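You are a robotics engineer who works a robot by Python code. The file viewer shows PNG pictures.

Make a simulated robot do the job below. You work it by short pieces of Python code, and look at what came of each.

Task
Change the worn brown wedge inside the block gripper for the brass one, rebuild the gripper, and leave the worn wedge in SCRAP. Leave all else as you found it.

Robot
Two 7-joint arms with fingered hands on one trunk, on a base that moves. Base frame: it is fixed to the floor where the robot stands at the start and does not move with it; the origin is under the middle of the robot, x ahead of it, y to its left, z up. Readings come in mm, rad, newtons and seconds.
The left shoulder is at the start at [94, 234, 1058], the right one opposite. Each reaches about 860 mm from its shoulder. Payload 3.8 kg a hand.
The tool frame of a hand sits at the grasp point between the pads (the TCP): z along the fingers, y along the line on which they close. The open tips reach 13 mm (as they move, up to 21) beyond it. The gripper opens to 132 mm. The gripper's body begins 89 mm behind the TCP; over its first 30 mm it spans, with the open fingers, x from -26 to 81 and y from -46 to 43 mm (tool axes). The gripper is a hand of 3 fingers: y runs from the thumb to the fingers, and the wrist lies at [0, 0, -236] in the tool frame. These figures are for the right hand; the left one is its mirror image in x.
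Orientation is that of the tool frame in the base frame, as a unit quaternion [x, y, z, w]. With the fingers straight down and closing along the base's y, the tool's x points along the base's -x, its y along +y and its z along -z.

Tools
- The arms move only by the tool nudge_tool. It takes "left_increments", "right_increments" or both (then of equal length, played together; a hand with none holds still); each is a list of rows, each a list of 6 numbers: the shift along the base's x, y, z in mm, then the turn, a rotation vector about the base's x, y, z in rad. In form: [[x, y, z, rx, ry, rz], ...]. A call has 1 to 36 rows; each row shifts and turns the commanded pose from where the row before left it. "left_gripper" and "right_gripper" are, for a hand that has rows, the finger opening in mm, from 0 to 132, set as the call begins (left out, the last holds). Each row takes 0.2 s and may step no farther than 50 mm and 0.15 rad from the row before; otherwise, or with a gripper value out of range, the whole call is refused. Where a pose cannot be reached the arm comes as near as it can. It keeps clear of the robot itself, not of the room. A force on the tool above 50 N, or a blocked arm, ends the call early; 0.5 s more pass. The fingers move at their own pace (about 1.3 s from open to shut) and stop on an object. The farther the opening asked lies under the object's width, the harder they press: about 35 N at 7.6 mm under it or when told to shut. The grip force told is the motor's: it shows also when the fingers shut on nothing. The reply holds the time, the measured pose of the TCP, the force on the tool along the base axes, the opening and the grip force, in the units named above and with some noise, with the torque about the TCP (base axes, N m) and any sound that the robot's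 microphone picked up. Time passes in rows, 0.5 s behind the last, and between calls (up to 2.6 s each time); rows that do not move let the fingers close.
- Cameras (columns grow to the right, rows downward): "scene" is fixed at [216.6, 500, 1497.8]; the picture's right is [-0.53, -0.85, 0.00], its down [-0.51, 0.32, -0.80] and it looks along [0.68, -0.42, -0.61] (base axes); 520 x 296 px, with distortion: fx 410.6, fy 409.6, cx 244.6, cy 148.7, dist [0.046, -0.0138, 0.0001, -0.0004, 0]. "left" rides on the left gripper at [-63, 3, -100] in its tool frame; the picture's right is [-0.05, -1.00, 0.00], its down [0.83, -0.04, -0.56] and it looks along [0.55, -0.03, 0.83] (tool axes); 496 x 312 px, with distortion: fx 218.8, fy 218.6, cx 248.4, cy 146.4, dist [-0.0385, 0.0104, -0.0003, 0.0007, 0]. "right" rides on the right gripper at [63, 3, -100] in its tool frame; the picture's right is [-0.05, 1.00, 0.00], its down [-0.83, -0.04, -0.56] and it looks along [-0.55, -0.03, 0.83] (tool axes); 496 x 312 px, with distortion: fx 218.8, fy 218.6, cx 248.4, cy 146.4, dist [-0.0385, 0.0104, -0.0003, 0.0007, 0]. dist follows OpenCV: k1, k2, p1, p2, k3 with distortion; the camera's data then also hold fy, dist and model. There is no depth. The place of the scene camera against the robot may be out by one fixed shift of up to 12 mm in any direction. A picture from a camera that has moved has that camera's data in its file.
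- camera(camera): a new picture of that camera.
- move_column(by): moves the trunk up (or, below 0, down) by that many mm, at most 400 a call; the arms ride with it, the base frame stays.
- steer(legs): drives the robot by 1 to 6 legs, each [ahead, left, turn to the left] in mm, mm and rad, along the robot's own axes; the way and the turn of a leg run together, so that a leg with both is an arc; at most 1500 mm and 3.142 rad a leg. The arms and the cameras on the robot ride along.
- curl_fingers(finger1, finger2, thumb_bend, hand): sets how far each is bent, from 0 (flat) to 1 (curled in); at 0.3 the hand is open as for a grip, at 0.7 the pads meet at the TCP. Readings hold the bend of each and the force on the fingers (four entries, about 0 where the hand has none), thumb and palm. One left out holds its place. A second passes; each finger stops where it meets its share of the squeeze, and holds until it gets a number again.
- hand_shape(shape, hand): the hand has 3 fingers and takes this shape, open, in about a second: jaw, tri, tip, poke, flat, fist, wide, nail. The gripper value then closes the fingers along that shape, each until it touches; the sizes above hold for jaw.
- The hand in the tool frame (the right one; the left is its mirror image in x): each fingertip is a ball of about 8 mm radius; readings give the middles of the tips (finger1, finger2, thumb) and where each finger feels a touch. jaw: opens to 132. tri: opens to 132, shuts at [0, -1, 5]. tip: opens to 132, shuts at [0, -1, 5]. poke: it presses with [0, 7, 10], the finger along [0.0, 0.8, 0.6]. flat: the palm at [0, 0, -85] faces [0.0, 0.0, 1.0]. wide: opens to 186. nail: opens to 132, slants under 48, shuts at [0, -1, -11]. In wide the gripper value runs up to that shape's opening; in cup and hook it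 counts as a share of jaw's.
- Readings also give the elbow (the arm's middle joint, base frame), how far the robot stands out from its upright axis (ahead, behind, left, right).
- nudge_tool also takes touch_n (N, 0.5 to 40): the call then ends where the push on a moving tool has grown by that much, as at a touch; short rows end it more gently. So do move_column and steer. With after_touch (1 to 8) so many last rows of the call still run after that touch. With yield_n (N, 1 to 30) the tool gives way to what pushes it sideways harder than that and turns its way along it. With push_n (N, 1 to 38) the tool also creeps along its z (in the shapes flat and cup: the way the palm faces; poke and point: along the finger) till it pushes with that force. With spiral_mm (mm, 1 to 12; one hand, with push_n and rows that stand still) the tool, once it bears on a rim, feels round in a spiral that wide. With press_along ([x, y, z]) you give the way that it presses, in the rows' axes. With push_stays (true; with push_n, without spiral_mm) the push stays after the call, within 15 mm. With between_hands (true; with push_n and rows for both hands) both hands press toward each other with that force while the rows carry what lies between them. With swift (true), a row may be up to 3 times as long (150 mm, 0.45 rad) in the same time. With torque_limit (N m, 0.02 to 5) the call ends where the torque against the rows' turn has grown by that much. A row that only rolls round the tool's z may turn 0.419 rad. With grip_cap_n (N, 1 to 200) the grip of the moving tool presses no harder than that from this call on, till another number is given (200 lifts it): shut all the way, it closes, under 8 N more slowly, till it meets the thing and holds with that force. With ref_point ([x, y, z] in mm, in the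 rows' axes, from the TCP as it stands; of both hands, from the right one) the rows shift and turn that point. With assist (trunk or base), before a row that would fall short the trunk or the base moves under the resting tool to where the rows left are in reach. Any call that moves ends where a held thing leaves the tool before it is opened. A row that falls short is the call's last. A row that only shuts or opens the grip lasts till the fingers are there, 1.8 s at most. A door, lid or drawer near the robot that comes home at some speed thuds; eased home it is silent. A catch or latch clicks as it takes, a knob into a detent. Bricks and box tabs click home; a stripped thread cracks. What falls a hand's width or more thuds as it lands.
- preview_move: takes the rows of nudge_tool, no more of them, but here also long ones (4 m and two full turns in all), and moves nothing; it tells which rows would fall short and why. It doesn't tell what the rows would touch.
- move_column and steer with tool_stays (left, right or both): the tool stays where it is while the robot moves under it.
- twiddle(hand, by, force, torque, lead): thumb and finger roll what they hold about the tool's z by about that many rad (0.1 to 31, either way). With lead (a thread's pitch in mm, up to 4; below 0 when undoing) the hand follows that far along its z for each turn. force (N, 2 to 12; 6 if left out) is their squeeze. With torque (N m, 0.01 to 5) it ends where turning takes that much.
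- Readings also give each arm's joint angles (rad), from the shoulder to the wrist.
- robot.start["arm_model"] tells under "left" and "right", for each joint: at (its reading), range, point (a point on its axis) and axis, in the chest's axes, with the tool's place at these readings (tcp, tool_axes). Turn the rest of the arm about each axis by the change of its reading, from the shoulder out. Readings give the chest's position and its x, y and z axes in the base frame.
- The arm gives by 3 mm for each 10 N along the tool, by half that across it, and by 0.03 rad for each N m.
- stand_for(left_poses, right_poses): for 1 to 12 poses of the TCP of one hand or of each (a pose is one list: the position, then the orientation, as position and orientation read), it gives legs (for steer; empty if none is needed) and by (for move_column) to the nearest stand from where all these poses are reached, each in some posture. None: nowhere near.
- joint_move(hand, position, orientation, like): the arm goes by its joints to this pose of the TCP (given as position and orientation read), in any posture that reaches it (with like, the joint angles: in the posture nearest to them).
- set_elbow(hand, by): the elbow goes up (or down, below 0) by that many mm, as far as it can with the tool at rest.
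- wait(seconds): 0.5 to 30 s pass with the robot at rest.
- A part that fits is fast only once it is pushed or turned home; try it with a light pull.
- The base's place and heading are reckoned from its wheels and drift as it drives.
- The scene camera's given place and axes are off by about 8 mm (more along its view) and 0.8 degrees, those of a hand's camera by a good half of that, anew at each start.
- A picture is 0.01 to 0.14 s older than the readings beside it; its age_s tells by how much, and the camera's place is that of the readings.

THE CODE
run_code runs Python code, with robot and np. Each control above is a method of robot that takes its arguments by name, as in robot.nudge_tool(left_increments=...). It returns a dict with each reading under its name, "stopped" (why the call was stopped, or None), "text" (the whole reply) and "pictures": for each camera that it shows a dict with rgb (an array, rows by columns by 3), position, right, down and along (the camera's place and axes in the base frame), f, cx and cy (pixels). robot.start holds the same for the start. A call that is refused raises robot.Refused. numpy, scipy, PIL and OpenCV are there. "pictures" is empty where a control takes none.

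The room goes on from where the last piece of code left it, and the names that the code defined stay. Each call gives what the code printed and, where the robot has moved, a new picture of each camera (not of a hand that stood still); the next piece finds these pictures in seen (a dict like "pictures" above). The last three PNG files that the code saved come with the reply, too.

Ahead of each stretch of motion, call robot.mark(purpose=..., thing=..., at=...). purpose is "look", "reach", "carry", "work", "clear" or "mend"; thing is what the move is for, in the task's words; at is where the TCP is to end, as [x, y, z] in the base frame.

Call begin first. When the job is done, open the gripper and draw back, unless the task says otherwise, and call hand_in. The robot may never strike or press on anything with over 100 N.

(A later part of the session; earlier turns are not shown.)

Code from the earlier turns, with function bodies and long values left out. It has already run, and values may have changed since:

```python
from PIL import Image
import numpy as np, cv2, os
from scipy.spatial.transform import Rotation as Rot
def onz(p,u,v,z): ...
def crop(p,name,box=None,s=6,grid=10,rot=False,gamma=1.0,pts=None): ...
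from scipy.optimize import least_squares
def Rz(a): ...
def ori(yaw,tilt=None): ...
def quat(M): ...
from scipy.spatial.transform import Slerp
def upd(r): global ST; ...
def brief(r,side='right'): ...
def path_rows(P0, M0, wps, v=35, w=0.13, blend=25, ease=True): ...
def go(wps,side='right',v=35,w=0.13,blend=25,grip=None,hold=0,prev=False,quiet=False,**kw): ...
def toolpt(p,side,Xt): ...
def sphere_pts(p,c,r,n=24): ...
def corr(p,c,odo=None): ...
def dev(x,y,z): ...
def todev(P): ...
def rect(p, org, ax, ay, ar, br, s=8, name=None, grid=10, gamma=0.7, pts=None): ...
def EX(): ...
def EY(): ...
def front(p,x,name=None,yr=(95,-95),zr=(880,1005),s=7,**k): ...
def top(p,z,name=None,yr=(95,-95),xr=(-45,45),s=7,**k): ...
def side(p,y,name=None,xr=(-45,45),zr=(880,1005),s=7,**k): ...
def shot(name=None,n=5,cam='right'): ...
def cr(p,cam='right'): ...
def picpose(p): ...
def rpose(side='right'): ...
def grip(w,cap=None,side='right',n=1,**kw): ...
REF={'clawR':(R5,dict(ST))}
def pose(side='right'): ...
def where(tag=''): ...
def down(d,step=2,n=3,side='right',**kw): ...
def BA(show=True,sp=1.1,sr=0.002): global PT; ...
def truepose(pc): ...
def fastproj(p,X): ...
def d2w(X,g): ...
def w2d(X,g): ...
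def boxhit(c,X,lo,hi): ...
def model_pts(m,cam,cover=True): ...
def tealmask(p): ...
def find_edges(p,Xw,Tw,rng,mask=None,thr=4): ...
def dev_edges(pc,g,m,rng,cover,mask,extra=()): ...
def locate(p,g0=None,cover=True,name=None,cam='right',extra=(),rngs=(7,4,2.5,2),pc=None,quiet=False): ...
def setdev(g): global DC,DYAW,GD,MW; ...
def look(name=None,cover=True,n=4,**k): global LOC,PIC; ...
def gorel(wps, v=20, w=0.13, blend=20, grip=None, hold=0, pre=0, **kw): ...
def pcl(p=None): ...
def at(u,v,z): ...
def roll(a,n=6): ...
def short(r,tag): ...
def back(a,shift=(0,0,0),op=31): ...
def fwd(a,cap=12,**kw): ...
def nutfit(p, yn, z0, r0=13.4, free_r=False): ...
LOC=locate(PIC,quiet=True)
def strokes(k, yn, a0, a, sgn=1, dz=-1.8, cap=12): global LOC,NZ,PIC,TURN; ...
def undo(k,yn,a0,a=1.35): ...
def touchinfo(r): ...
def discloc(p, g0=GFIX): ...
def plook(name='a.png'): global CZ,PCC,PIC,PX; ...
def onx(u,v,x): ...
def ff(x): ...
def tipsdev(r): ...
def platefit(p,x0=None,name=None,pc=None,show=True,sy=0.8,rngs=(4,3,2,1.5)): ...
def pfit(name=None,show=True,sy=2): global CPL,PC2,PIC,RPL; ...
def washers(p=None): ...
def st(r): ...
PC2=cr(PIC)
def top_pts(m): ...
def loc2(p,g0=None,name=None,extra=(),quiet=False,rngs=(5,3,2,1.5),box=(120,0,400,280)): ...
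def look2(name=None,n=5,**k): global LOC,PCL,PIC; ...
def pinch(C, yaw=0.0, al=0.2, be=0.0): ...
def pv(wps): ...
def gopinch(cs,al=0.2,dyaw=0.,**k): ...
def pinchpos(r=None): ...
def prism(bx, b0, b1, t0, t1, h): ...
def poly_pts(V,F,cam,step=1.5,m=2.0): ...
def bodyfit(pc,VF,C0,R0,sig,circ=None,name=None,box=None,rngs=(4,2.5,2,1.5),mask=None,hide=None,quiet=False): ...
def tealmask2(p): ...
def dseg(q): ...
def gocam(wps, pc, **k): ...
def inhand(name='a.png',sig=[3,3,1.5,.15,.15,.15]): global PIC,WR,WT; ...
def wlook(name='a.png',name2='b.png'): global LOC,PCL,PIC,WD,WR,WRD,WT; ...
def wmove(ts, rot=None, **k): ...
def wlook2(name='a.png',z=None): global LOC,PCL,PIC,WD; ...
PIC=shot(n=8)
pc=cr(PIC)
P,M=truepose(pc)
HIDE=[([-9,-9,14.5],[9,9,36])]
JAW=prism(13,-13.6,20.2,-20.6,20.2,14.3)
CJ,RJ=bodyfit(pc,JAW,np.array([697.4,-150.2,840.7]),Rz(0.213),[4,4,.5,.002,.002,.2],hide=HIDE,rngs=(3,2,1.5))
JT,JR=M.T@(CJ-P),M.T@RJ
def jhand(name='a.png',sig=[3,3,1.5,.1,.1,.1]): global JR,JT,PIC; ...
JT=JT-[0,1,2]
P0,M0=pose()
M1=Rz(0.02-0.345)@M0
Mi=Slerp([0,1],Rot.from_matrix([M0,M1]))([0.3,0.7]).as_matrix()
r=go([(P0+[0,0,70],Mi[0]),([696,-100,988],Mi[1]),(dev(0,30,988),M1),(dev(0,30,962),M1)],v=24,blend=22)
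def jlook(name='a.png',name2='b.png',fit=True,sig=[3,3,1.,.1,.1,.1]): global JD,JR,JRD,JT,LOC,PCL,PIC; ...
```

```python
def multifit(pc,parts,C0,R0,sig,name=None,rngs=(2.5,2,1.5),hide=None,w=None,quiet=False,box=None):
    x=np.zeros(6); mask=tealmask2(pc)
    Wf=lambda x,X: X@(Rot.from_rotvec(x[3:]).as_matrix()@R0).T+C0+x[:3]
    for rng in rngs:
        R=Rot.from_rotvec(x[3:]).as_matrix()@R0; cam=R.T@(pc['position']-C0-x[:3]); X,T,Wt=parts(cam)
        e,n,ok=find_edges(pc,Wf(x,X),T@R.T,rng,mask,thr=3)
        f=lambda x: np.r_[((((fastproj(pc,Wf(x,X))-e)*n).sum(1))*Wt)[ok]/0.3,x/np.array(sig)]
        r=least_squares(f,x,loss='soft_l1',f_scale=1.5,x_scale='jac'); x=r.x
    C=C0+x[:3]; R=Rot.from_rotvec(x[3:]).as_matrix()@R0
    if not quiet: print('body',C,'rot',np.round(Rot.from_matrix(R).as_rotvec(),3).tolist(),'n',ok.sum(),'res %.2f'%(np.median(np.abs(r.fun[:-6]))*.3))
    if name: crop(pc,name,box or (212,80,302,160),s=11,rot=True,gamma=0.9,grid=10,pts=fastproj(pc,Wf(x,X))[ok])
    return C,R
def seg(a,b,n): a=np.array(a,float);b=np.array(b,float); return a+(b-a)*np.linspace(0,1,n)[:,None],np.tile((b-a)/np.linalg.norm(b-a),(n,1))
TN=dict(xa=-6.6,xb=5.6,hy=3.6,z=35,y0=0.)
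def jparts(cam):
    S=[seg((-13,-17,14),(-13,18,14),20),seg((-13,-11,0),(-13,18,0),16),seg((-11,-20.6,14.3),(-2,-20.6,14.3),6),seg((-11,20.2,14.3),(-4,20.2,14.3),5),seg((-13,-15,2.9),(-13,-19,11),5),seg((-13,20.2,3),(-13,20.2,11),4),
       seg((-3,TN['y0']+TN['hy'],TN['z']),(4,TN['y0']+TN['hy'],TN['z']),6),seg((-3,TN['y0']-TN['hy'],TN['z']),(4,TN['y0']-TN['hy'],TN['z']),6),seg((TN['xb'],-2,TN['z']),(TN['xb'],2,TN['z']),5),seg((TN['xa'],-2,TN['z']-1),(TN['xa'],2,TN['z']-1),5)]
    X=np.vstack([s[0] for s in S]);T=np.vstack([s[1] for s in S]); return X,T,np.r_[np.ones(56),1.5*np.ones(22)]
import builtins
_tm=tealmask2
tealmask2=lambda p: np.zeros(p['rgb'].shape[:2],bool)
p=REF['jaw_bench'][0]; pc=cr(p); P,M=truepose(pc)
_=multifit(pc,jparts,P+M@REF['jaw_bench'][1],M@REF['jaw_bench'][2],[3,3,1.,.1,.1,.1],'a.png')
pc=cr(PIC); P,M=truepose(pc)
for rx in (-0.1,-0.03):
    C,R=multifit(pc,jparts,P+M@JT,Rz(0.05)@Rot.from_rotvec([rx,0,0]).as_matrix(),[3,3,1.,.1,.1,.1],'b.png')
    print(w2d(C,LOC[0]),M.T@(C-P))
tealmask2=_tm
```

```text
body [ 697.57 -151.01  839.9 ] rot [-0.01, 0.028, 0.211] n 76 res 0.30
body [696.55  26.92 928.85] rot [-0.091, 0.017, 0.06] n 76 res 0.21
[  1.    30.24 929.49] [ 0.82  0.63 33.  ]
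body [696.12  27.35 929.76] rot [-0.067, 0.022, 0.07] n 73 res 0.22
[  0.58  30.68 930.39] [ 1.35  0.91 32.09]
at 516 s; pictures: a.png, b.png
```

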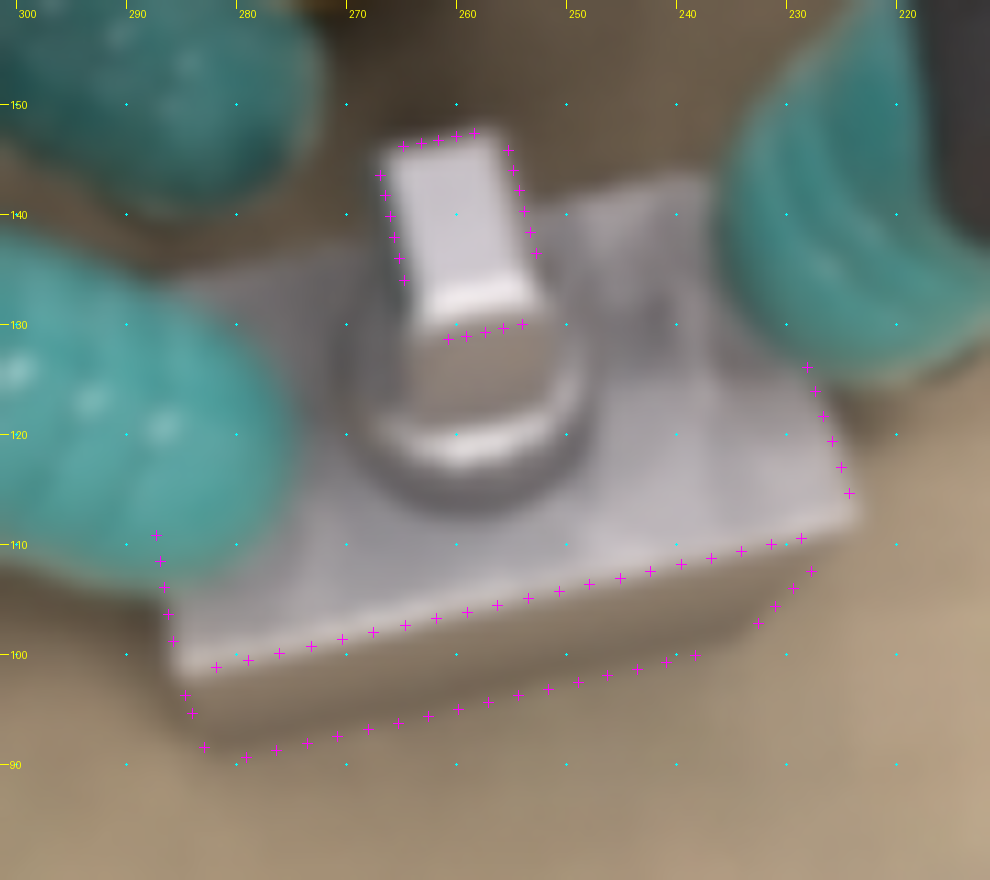

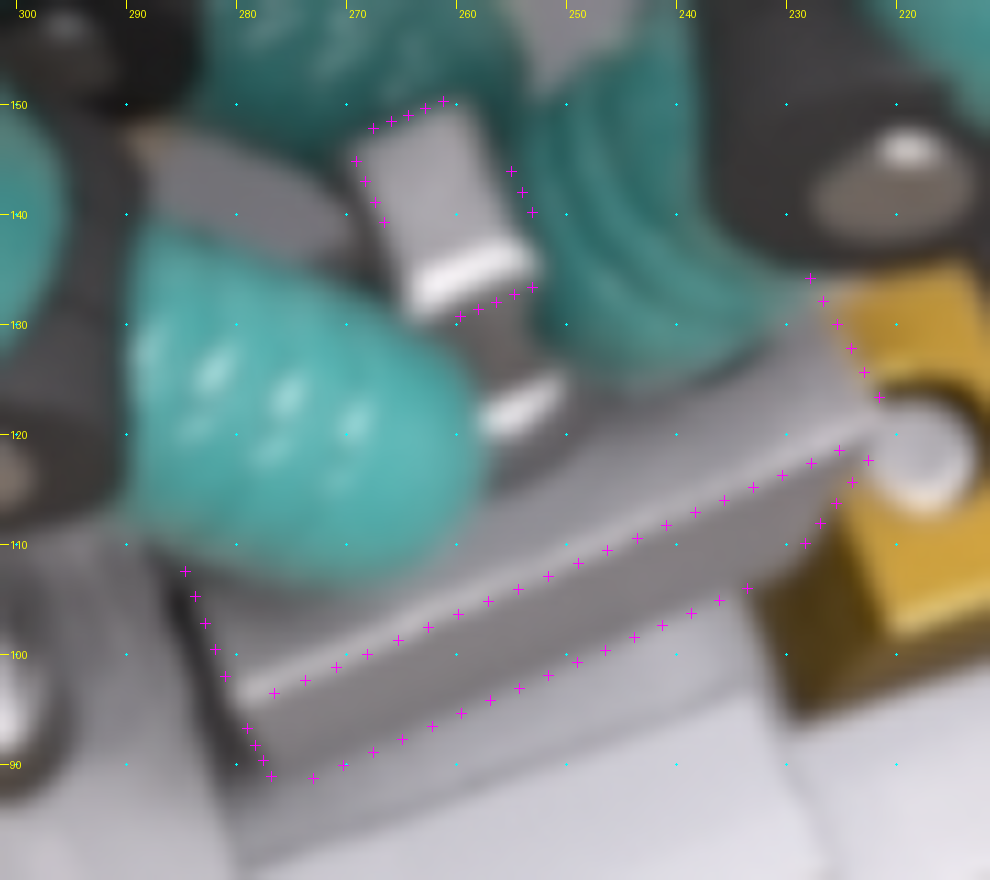

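```python
g,P,M=LOC
JT=np.array([1.0,0.7,32.6]); JR=M.T@(Rz(0.062)@Rot.from_rotvec([-0.08,-0.005,0]).as_matrix())
def jmove(ts,rot=None,**k):
    g,P,M=LOC; M1=M if rot is None else Rot.from_rotvec(Rz(g[3])@np.array(rot)).as_matrix()@M
    return gorel([(w2d(d2w(np.array(t,float),g)-M1@JT,g),M1) for t in ts],**k)
def jview(name='a.png'):
    jlook(None,None,fit=False)
    R=Rot.from_rotvec(JRD).as_matrix(); cs=[JD+R@np.array(c) for c in((-13,-13.6,0),(-13,20.2,0))]
    a=top(PCL,918.6,yr=(65,-5),xr=(-32,15),s=10,gamma=1.1,grid=5); b=top(PCL,JD[2],yr=(65,-5),xr=(-32,15),s=10,gamma=1.1,grid=5,pts=[(c[1],c[0]) for c in cs])
    I=Image.new('RGB',(a.size[0]*2,a.size[1])); I.paste(a,(0,0)); I.paste(b,(a.size[0],0)); I.save(name)
r=jmove([(0,31.3,921.5)],rot=(0.08,0.005,-0.041),v=3,w=0.03)
jview(); crop(PIC,'b.png',(212,70,302,160),s=10,rot=True,gamma=1.0)
```

```text
t 517.7 stop None pos [693.6  25.8 954.9] yaw,ry,rx [-0.34, 0.003, 0.067] F [-0.6, 0.7, -1.9] Tq [0.02, -0.03, -0.01] w 0.0 gf 7.6 ff [8.1, 1.5, 0.0, 0.0, 8.0, 0.0]
   >> right joints allow a turn about the tool's z of: [2.793, -3.316]
   >> stops so far: 1, the hardest at 76 N
device [695.844, -2.893, -0.877, 0.022] n [42, 14, 18] med res 0.11 | TCP in device [  0.1   27.93 955.44] rot [0.042, 0.067, -1.93]
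   jaw base in device [ -0.64  31.13 922.98] rot [-0.007, -0.002, 0.0] in tool [ 1.   0.7 32.6]
at 518 s; pictures: scene, right, a.png, b.png
```

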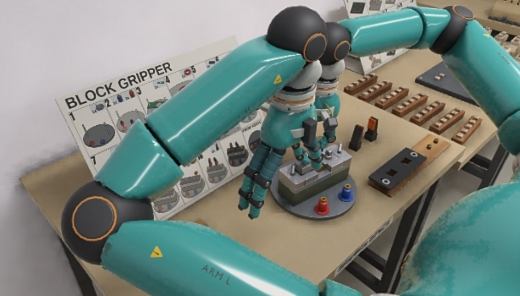

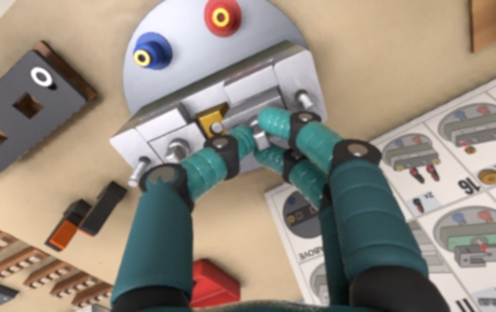

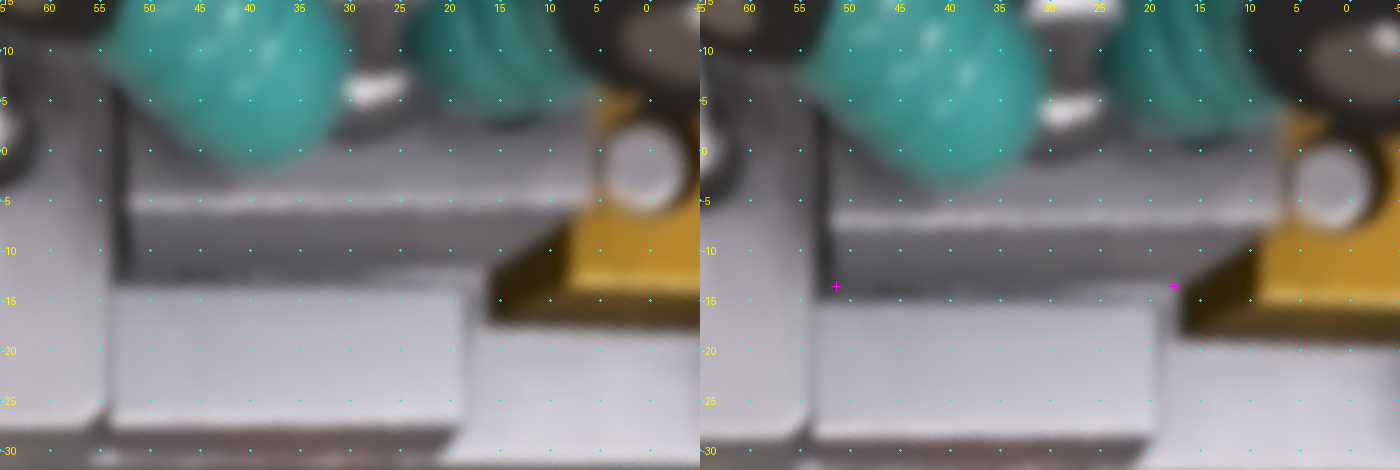

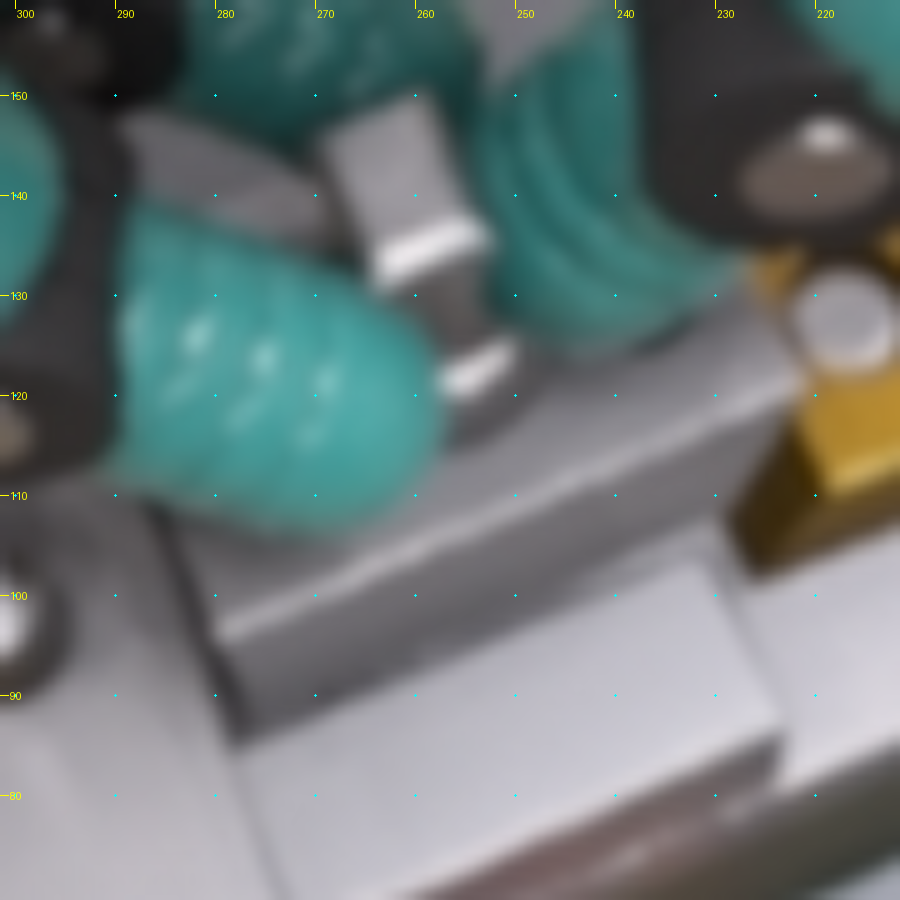

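```python
r=jmove([(0.2,31.2,920.5),(0.2,31.2,912)],rot=(0.005,0,-0.008),v=1.3,blend=1,touch_n=3); print(r['right_fingertips'],r.get('right_touch'))
jview(); crop(PIC,'b.png',(212,70,302,160),s=10,rot=True,gamma=1.0)
```

```text
t 520.1 stop None pos [693.3  22.9 942.1] yaw,ry,rx [-0.35, 0.004, 0.078] F [-0.5, 0.1, -2.1] Tq [0.0, 0.01, 0.02] w 0.0 gf 8.4 ff [8.2, 1.3, 0.0, 0.0, 8.2, 0.1]
   >> right joints allow a turn about the tool's z of: [2.793, -3.316]
   >> stops so far: 1, the hardest at 76 N
[[11.6, 9.3, 6.3], [-11.6, 5.9, 4.7], [0.3, -8.4, 4.3]] [[8.5, 4.8, 7.0], [-4.7, 4.3, 4.4], [1.6, -2.0, 5.1]]
device [695.623, -4.357, 0.352, 0.02] n [42, 14, 18] med res 0.13 | TCP in device [  0.84  26.37 943.14] rot [0.05, 0.082, -1.938]
   jaw base in device [  0.07  30.05 910.74] rot [0.007, 0.0, -0.008] in tool [ 1.   0.7 32.6]
at 520 s; pictures: scene, right, a.png, b.png
```

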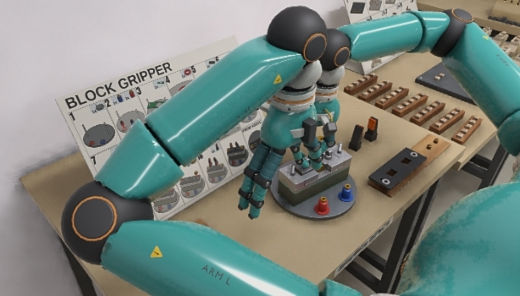

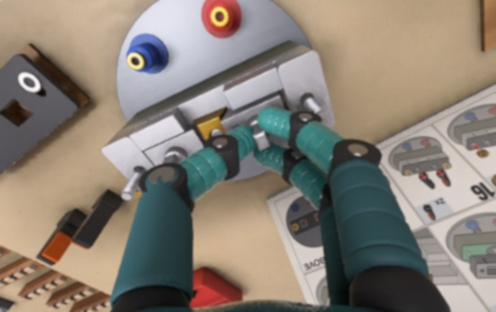

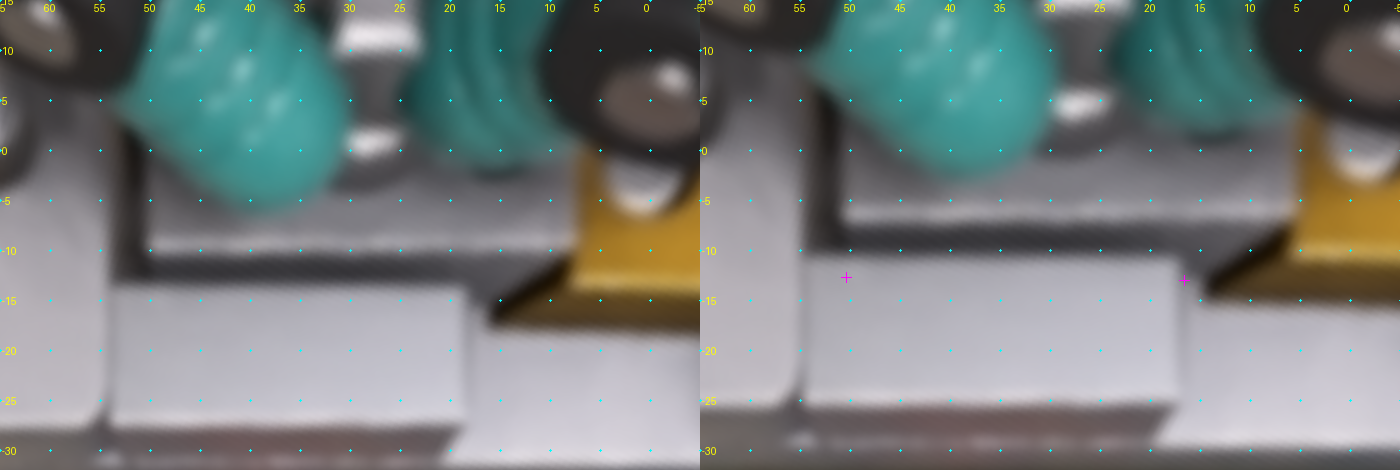

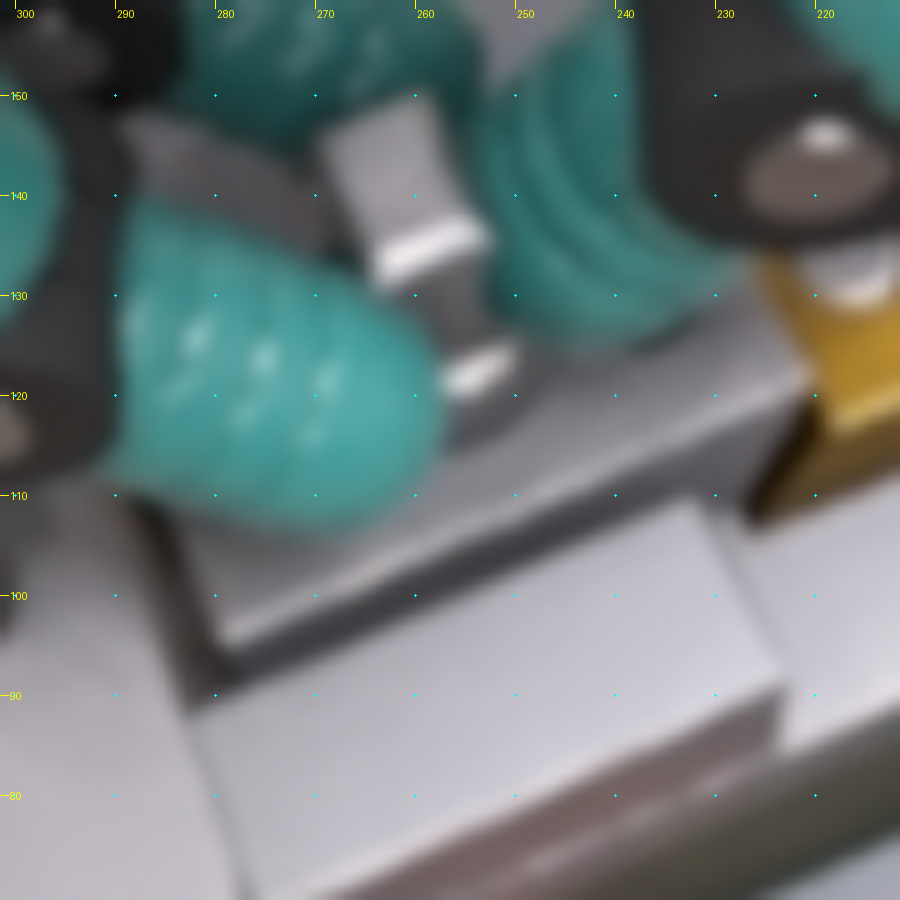

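```python
r=jmove([(0.1,30.6,907),(0.1,30.6,901.5)],v=1.1,blend=1,touch_n=3.5); print(r['right_fingertips'],r.get('right_touch'))
jview()
if r['stopped'] and JD[2]<906:
    robot.mark(purpose='clear',thing='left jaw of the block gripper',at=[693,23,975])
    r=grip(11,cap=10,n=2)
    PIC=shot(); crop(PIC,'b.png',(200,70,310,170),s=9,rot=True,gamma=1.0,grid=0)
```

```text
t 522.6 stop stopped in row 10 (right hand): the force on the tool changed by as much as was asked; the commanded pose now lies on the row's line, as far along as the tool got pos [692.5  25.7 937.2] yaw,ry,rx [-0.35, 0.004, 0.078] F [-0.4, -0.6, 0.7] Tq [0.02, -0.02, 0.0] w 0.0 gf 8.0 ff [7.6, 3.7, 0.1, 0.0, 7.6, 0.0]
   >> right joints allow a turn about the tool's z of: [2.793, -3.316]
   >> stops so far: 1, the hardest at 76 N
   >> stopped in row 10 (right hand): the force on the tool changed by as much as was asked; the commanded pose now lies on the row's line, as far along as the tool got
[[11.6, 9.3, 6.3], [-12.2, 6.0, 3.7], [-0.1, -7.0, 3.8]] [[8.0, 6.2, 8.7], [-6.9, 4.4, 11.9], [2.4, -0.7, 5.0]]
device [695.84, -4.714, -0.488, 0.02] n [42, 14, 18] med res 0.14 | TCP in device [  0.01  27.34 937.52] rot [0.048, 0.082, -1.938]
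   jaw base in device [ -0.81  30.99 905.11] rot [0.007, 0.002, -0.008] in tool [ 1.   0.7 32.6]
t 524.3 stop None pos [691.8  24.7 935.2] yaw,ry,rx [-0.346, 0.004, 0.08] F [-2.3, -5.7, 1.5] Tq [0.13, -0.03, 0.08] w 11.4 gf 0.2 ff [7.3, 0.0, 0.0, 0.0, 0.0, 0.0]
   >> right joints allow a turn about the tool's z of: [2.793, -3.316]
   >> stops so far: 1, the hardest at 76 N
   tips [[12.0, 10.7, 4.0], [-12.0, 13.3, 4.3], [0.0, -15.3, 3.9]]
at 524 s; pictures: scene, right, a.png, b.png
```

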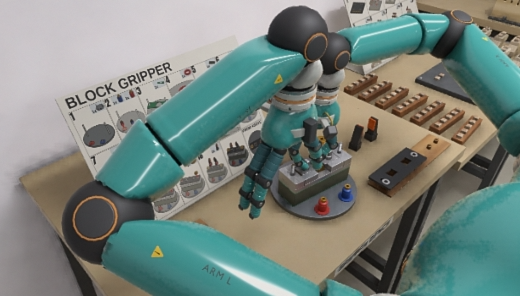

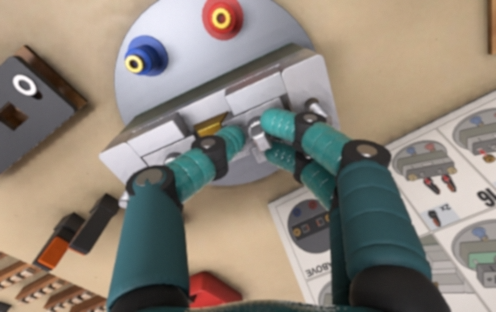

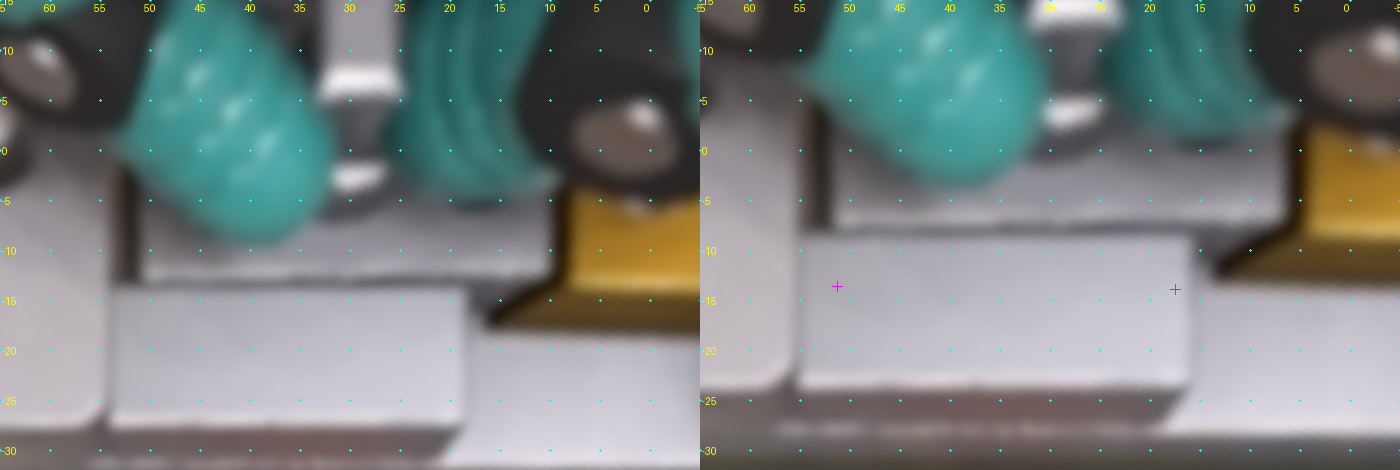

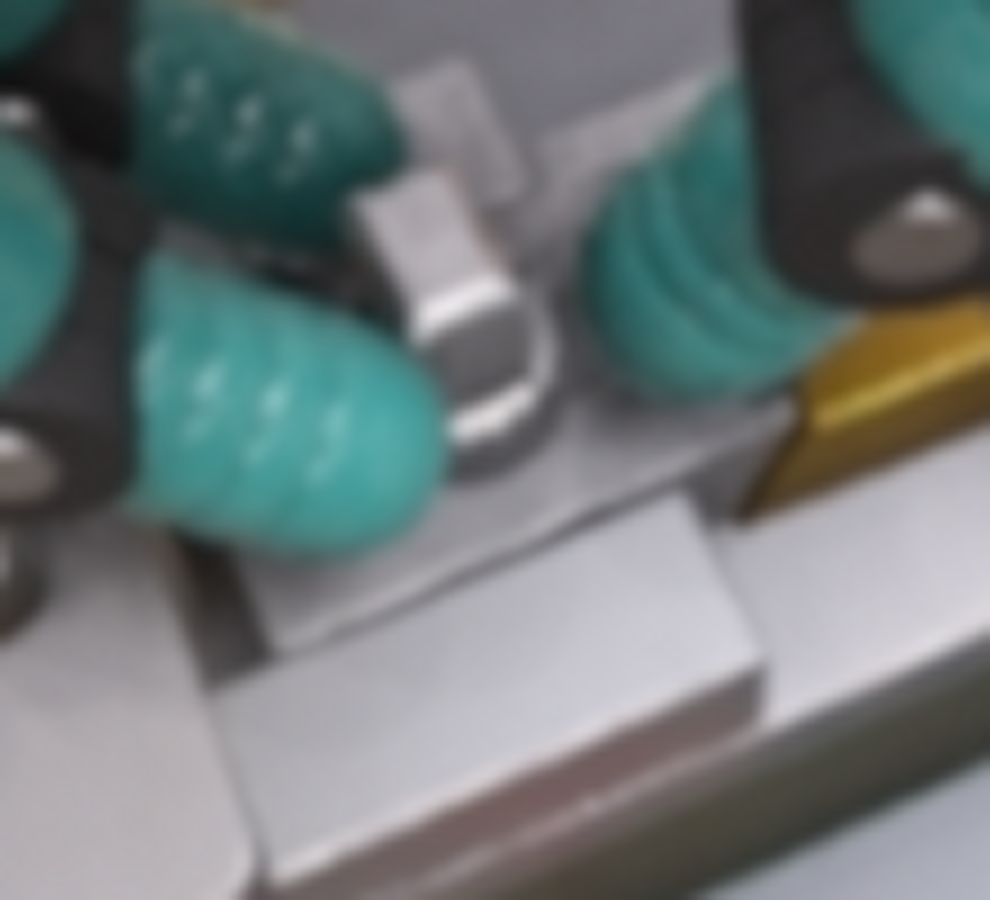

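```python
P0,M0=pose()
r=go([(P0+[0.3,1.0,14],None),(P0+[0,0,32],None),(dev(-3,-5,985),ori(0.35))],v=12,w=0.14,blend=10)
look2(None,n=8)
top(PCL,918.6,'a.png',yr=(85,-85),xr=(-32,32),s=8,gamma=1.2,grid=5); crop(PIC,'b.png',(160,30,360,190),s=5,rot=True,grid=0)
REF['rebuilt_open']=(PIC,LOC)
```

```text
t 526.6 stop None pos [693.1  -8.6 984.4] yaw,ry,rx [0.342, -0.002, 0.002] F [0.7, 0.4, -0.5] Tq [0.0, 0.04, -0.01] w 10.8 gf 0.1 ff [0.0, 0.0, 0.1, 0.1, 0.0, 0.0]
   >> right joints allow a turn about the tool's z of: [3.491, -2.618]
   >> stops so far: 1, the hardest at 76 N
device [695.33, -2.314, -1.813, 0.022] n [59, 19, 18] med res 0.16 | TCP in device [  0.23  -6.13 985.35] rot [0.001, 0.0, -1.252]
at 527 s; pictures: scene, right, a.png, b.png
```

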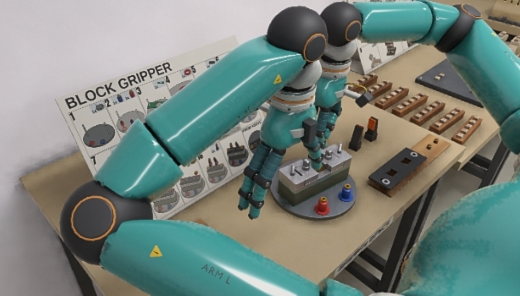

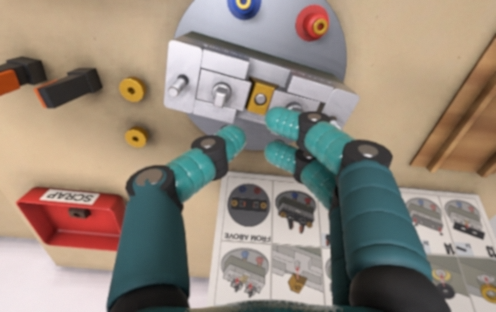

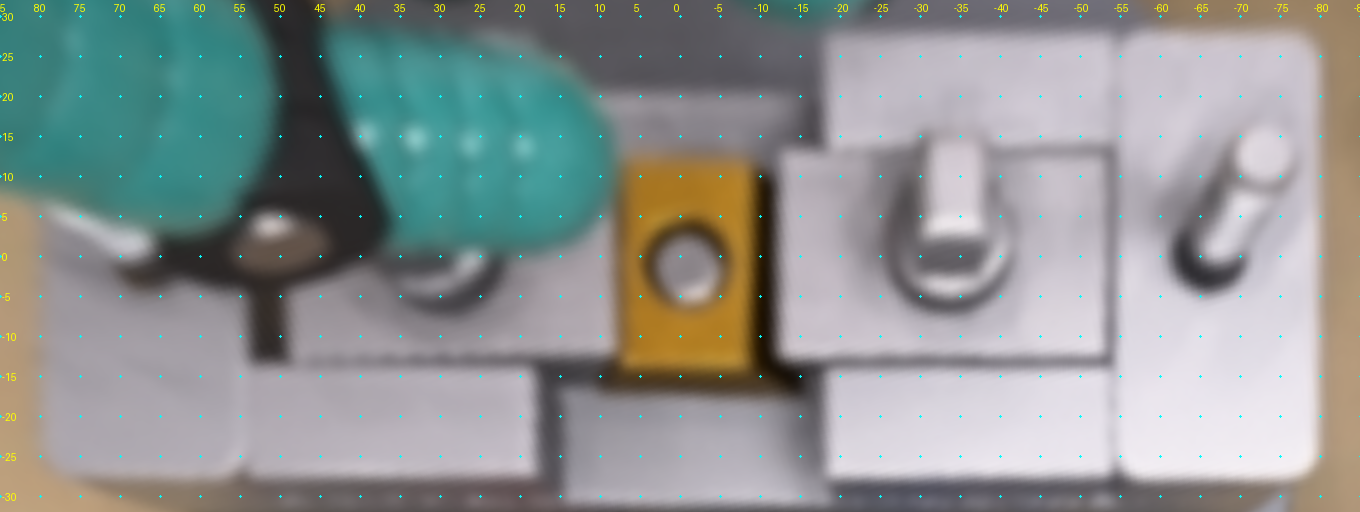

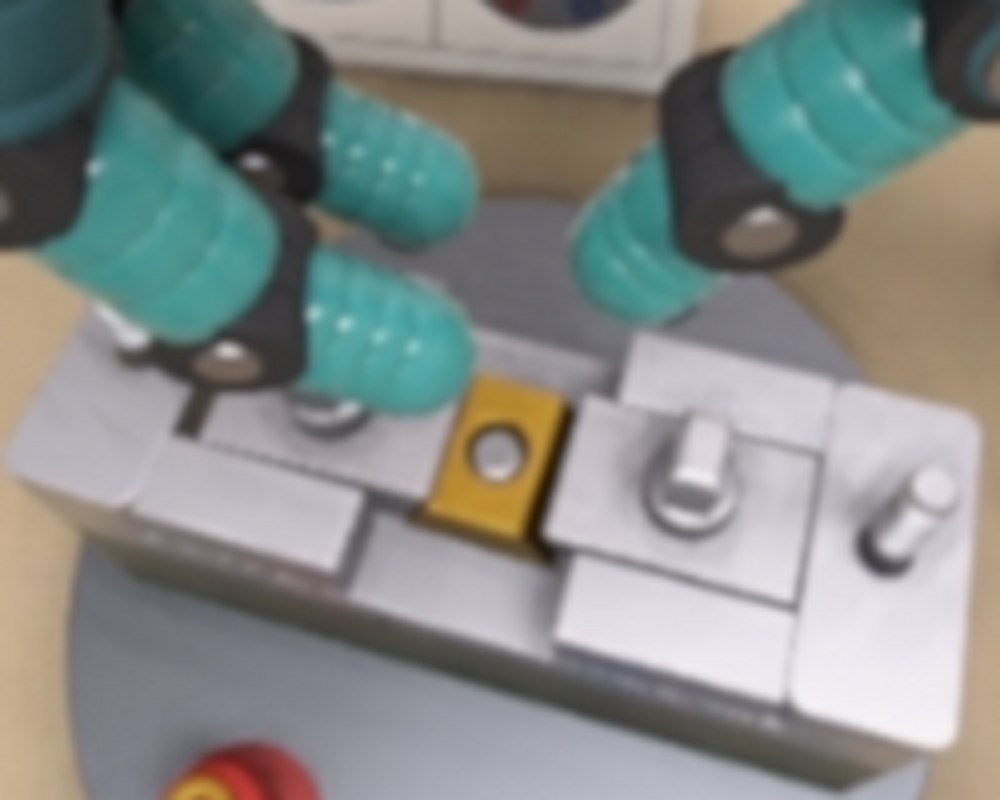

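```python
robot.mark(purpose='mend',thing='left washer on the cover',at=[645,-128,878])
_,CPL,RPL=REF['cover_parked']; CPL=CPL.copy(); RPL=RPL.copy()
MN=ori(np.pi/2-0.21); NAIL=np.array([12,37.5,15.3])
tgt=CPL+RPL@np.array([-21,73.6,0]); tgt[2]=862+11
Pn=tgt-MN@NAIL; print(Pn)
r=go([([655,-105,968],ori(1.0)),(Pn+[0,0,45],MN),(Pn,MN)],v=22,w=0.14,blend=25,grip=60); print(r['right_fingertips'])
def pfit2(name=None):
    global PIC,PC2,CPL,RPL
    PIC=shot(n=8); pc=cr(PIC); PC2=pc
    def parts(cam):
        S=[seg((sx*27.85,5,0),(sx*27.85,74,0),24) for sx in(-1,1)]+[seg((-22,79.9,0),(22,79.9,0),14)]+[seg((-6,42,0),(6,42,0),6)]
        X=np.vstack([s[0] for s in S]);T=np.vstack([s[1] for s in S]); return X,T,np.ones(len(X))
    CPL,RPL=multifit(pc,parts,CPL,RPL,[3,3,0.5,.004,.004,.03],name,rngs=(5,3,2),box=(190,20,350,170))
pfit2()
rect(PC2,CPL+[0,0,0.7],RPL[:,1],RPL[:,0],(90,30),(-35,30),s=14,grid=5,name='a.png'); crop(PIC,'b.png',(200,20,360,170),s=6,rot=True,gamma=0.8)
```

```text
[ 634.35 -125.36  888.3 ]
t 529.2 stop None pos [ 635.1 -124.7  889.4] yaw,ry,rx [1.364, -0.01, 0.003] F [-0.5, 0.6, -0.7] Tq [-0.01, -0.01, 0.02] w 60.0 gf 0.1 ff [0.0, 0.0, 0.0, 0.1, 0.1, 0.0]
   >> right joints allow a turn about the tool's z of: [4.363, -1.571]
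   >> stops so far: 1, the hardest at 76 N
[[12.6, 38.0, 5.7], [-12.1, 38.2, 5.0], [0.0, -39.2, 4.1]]
body [ 629.41 -201.43  863.59] rot [0.006, -0.002, 0.17] n 60 res 0.15
at 529 s; pictures: scene, right, a.png, b.png
```

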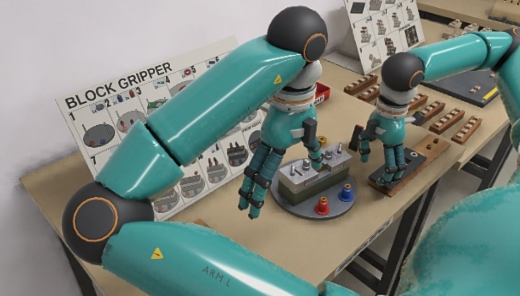

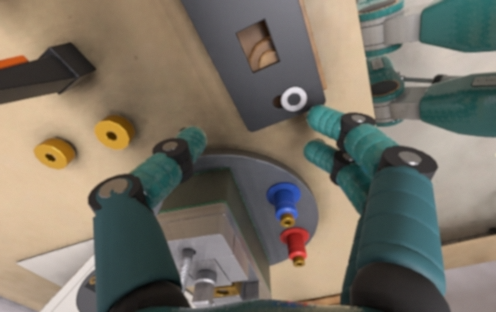

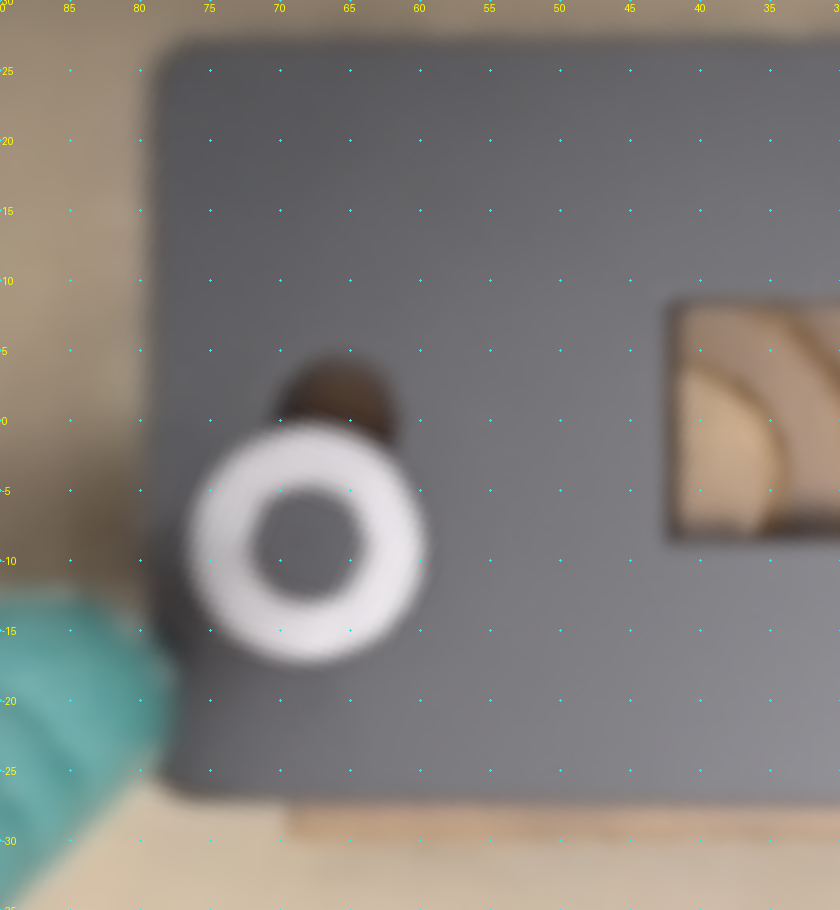

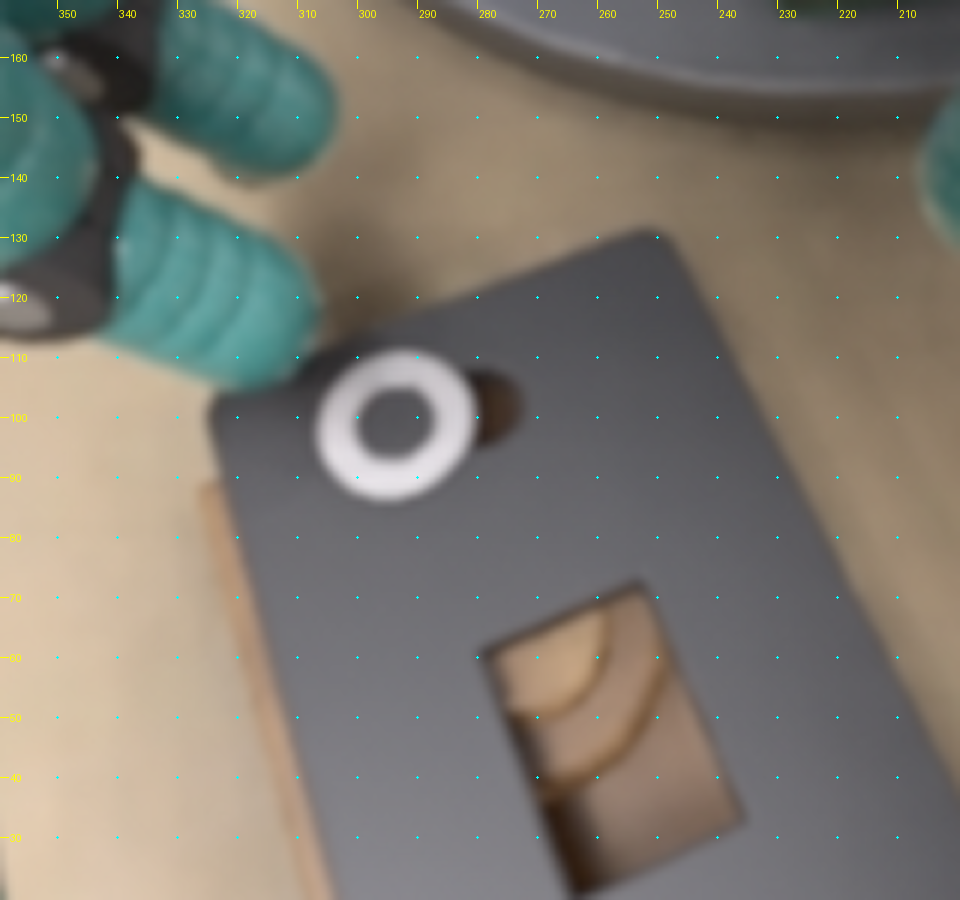

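```python
P,M=truepose(PC2); MN=ori(np.pi/2+0.005); NAIL=np.array([12,38,15.3])
def nailpos():
    P,M=truepose(PC2); n=RPL.T@(P+M@NAIL-CPL); print('   nail on plate',n); return n
nailpos()
t1=CPL+RPL@np.array([-21,69.7,3.5])
r=gocam([(t1-MN@NAIL,MN)],PC2,v=4,w=0.08)
pfit2(); n=nailpos()
r=upd(robot.nudge_tool(right_increments=[[0,0,-0.4,0,0,0]]*14,touch_n=1.3)); brief(r); print(r.get('right_touch'))
pfit2(); nailpos()
rect(PC2,CPL+[0,0,0.7],RPL[:,1],RPL[:,0],(90,45),(-35,15),s=16,grid=5,name='a.png'); crop(PIC,'b.png',(240,70,350,150),s=9,rot=True,gamma=0.8)
```

```text
nail on plate [-19.21  76.35   9.12]
t 530.4 stop None pos [ 630.7 -122.9  882.4] yaw,ry,rx [1.579, 0.001, 0.001] F [0.7, 1.2, 0.1] Tq [0.03, -0.03, 0.01] w 60.0 gf 0.1 ff [0.1, 0.0, 0.0, 0.1, 0.0, 0.1]
   >> right joints allow a turn about the tool's z of: [4.538, -1.396]
   >> stops so far: 1, the hardest at 76 N
body [ 629.93 -204.37  869.49] rot [-0.016, 0.003, 0.167] n 59 res 0.29
   nail on plate [-24.47  71.65  -2.14]
t 534.0 stop stopped in row 14 (right hand): the force on the tool changed by as much as was asked; the commanded pose now lies on the row's line, as far along as the tool got pos [ 631.1 -124.1  879.4] yaw,ry,rx [1.579, 0.001, 0.001] F [-0.3, 0.0, -0.6] Tq [-0.03, 0.03, 0.03] w 60.0 gf 0.0 ff [0.6, 0.1, 0.0, 0.0, 0.1, 0.0]
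   >> right joints allow a turn about the tool's z of: [4.538, -1.396]
   >> stops so far: 1, the hardest at 76 N
   >> stopped in row 14 (right hand): the force on the tool changed by as much as was asked; the commanded pose now lies on the row's line, as far along as the tool got
[[10.6, 38.4, 14.6], None, None]
body [ 631.49 -202.2   870.41] rot [-0.018, 0.004, 0.165] n 57 res 0.22
   nail on plate [-24.34  70.96  -5.52]
at 534 s; pictures: scene, right, a.png, b.png
```

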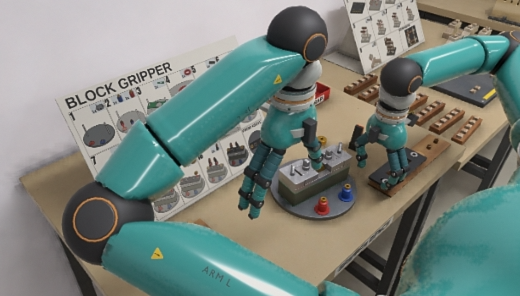

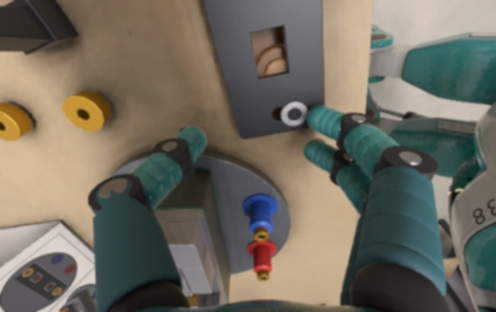

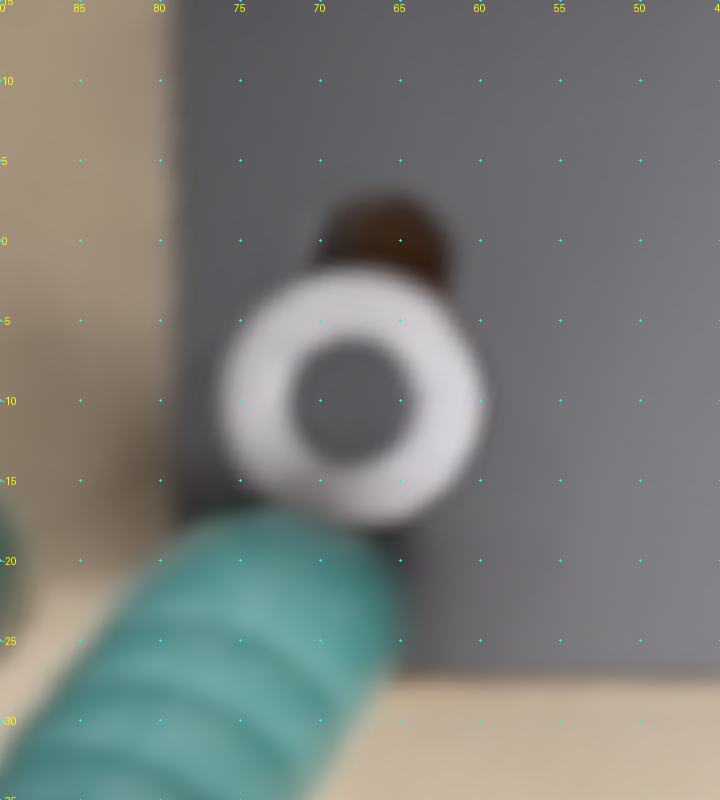

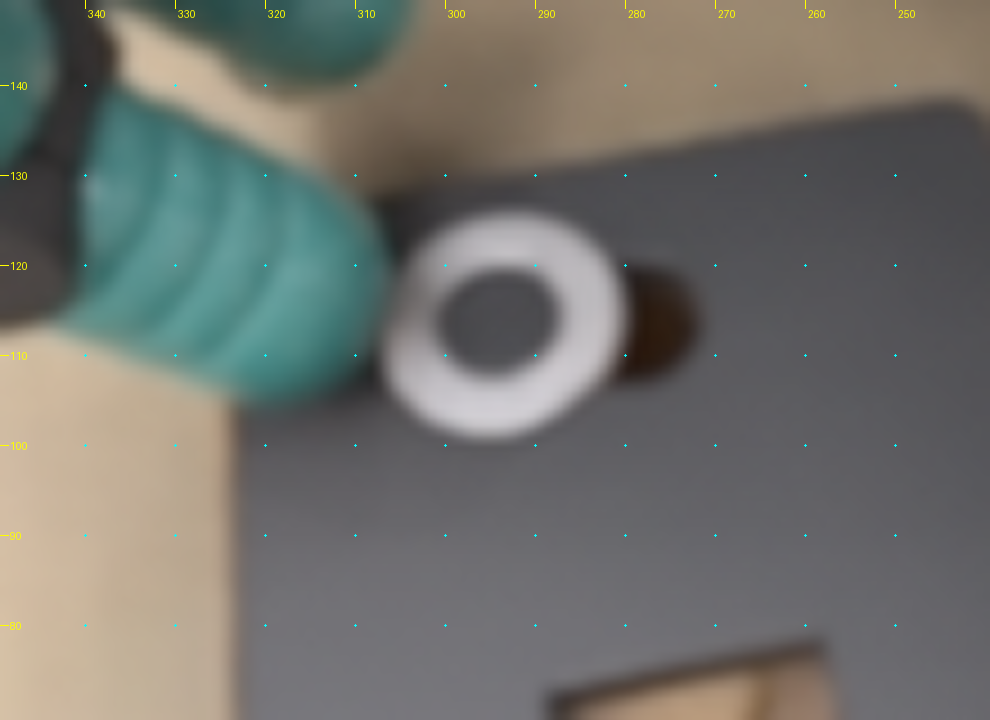

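```python
def wview(name='a.png'):
    global PIC,PC2,CPL,RPL
    PIC=shot(n=8); pc=cr(PIC); PC2=pc
    def parts(cam):
        S=[seg((27.85,5,0),(27.85,74,0),24),seg((-27.85,20,0),(-27.85,58,0),14),seg((-4,79.6,0),(22,79.6,0),12)]
        X=np.vstack([s[0] for s in S]);T=np.vstack([s[1] for s in S]); return X,T,np.ones(len(X))
    C0=np.array([CPL[0],CPL[1],863.3]); R0=Rz(np.arctan2(RPL[1,0],RPL[0,0]))
    C,R=multifit(pc,parts,C0,R0,[3,3,0.01,.0001,.0001,.02],None,rngs=(6,3,2)); CPL,RPL=C,R
    im=rect(PC2,CPL+[0,0,1.4],RPL[:,1],RPL[:,0],(85,47),(-28,15),s=18,grid=5,name=name)
    a=np.array(rect(PC2,CPL+[0,0,1.4],RPL[:,1],RPL[:,0],(78,52),(-20,12),s=10,grid=0,gamma=1.0)).astype(float); m=a.min(2); k=(m>(np.percentile(m,97)+np.percentile(m,40))/2).astype(np.uint8)
    n,lab,s_,ce=cv2.connectedComponentsWithStats(1-k); 
    print('   washer holes',[(round(12-ce[i][1]/10,2),round(78-ce[i][0]/10,2),int(s_[i,4])) for i in range(1,n) if 2500<s_[i,4]<8000])
CPL=np.array([629.4,-201.4,863.3]); RPL=Rz(0.168); wview('b.png'); nailpos()
r=upd(robot.nudge_tool(right_increments=[[0.8,0,0.3,0,0,0]]+[[1.15,0,0,0,0,0]]*8,touch_n=2.5)); brief(r); print(r.get('right_touch'))
wview('a.png'); nailpos()
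```

```text
body [ 629.04 -198.93  863.3 ] rot [0.0, 0.0, 0.16] n 49 res 0.18
   washer holes []
   nail on plate [-22.85  67.1    0.44]
t 536.3 stop stopped in row 9 (right hand): the force on the tool changed by as much as was asked; the commanded pose now lies on the row's line, as far along as the tool got pos [ 637.9 -123.4  879.3] yaw,ry,rx [1.576, 0.001, 0.001] F [-0.3, -0.5, 0.4] Tq [-0.01, 0.04, -0.01] w 59.7 gf 0.1 ff [0.5, 0.0, 0.1, 0.0, 0.0, 0.1]
   >> right joints allow a turn about the tool's z of: [4.538, -1.396]
   >> stops so far: 1, the hardest at 76 N
   >> stopped in row 9 (right hand): the force on the tool changed by as much as was asked; the commanded pose now lies on the row's line, as far along as the tool got
[[11.5, 37.8, 14.4], None, None]
body [ 631.26 -199.28  863.3 ] rot [0.0, 0.0, 0.202] n 29 res 0.91
   washer holes []
   nail on plate [-15.96  68.32   0.02]
at 536 s; pictures: scene, right, b.png, a.png
```

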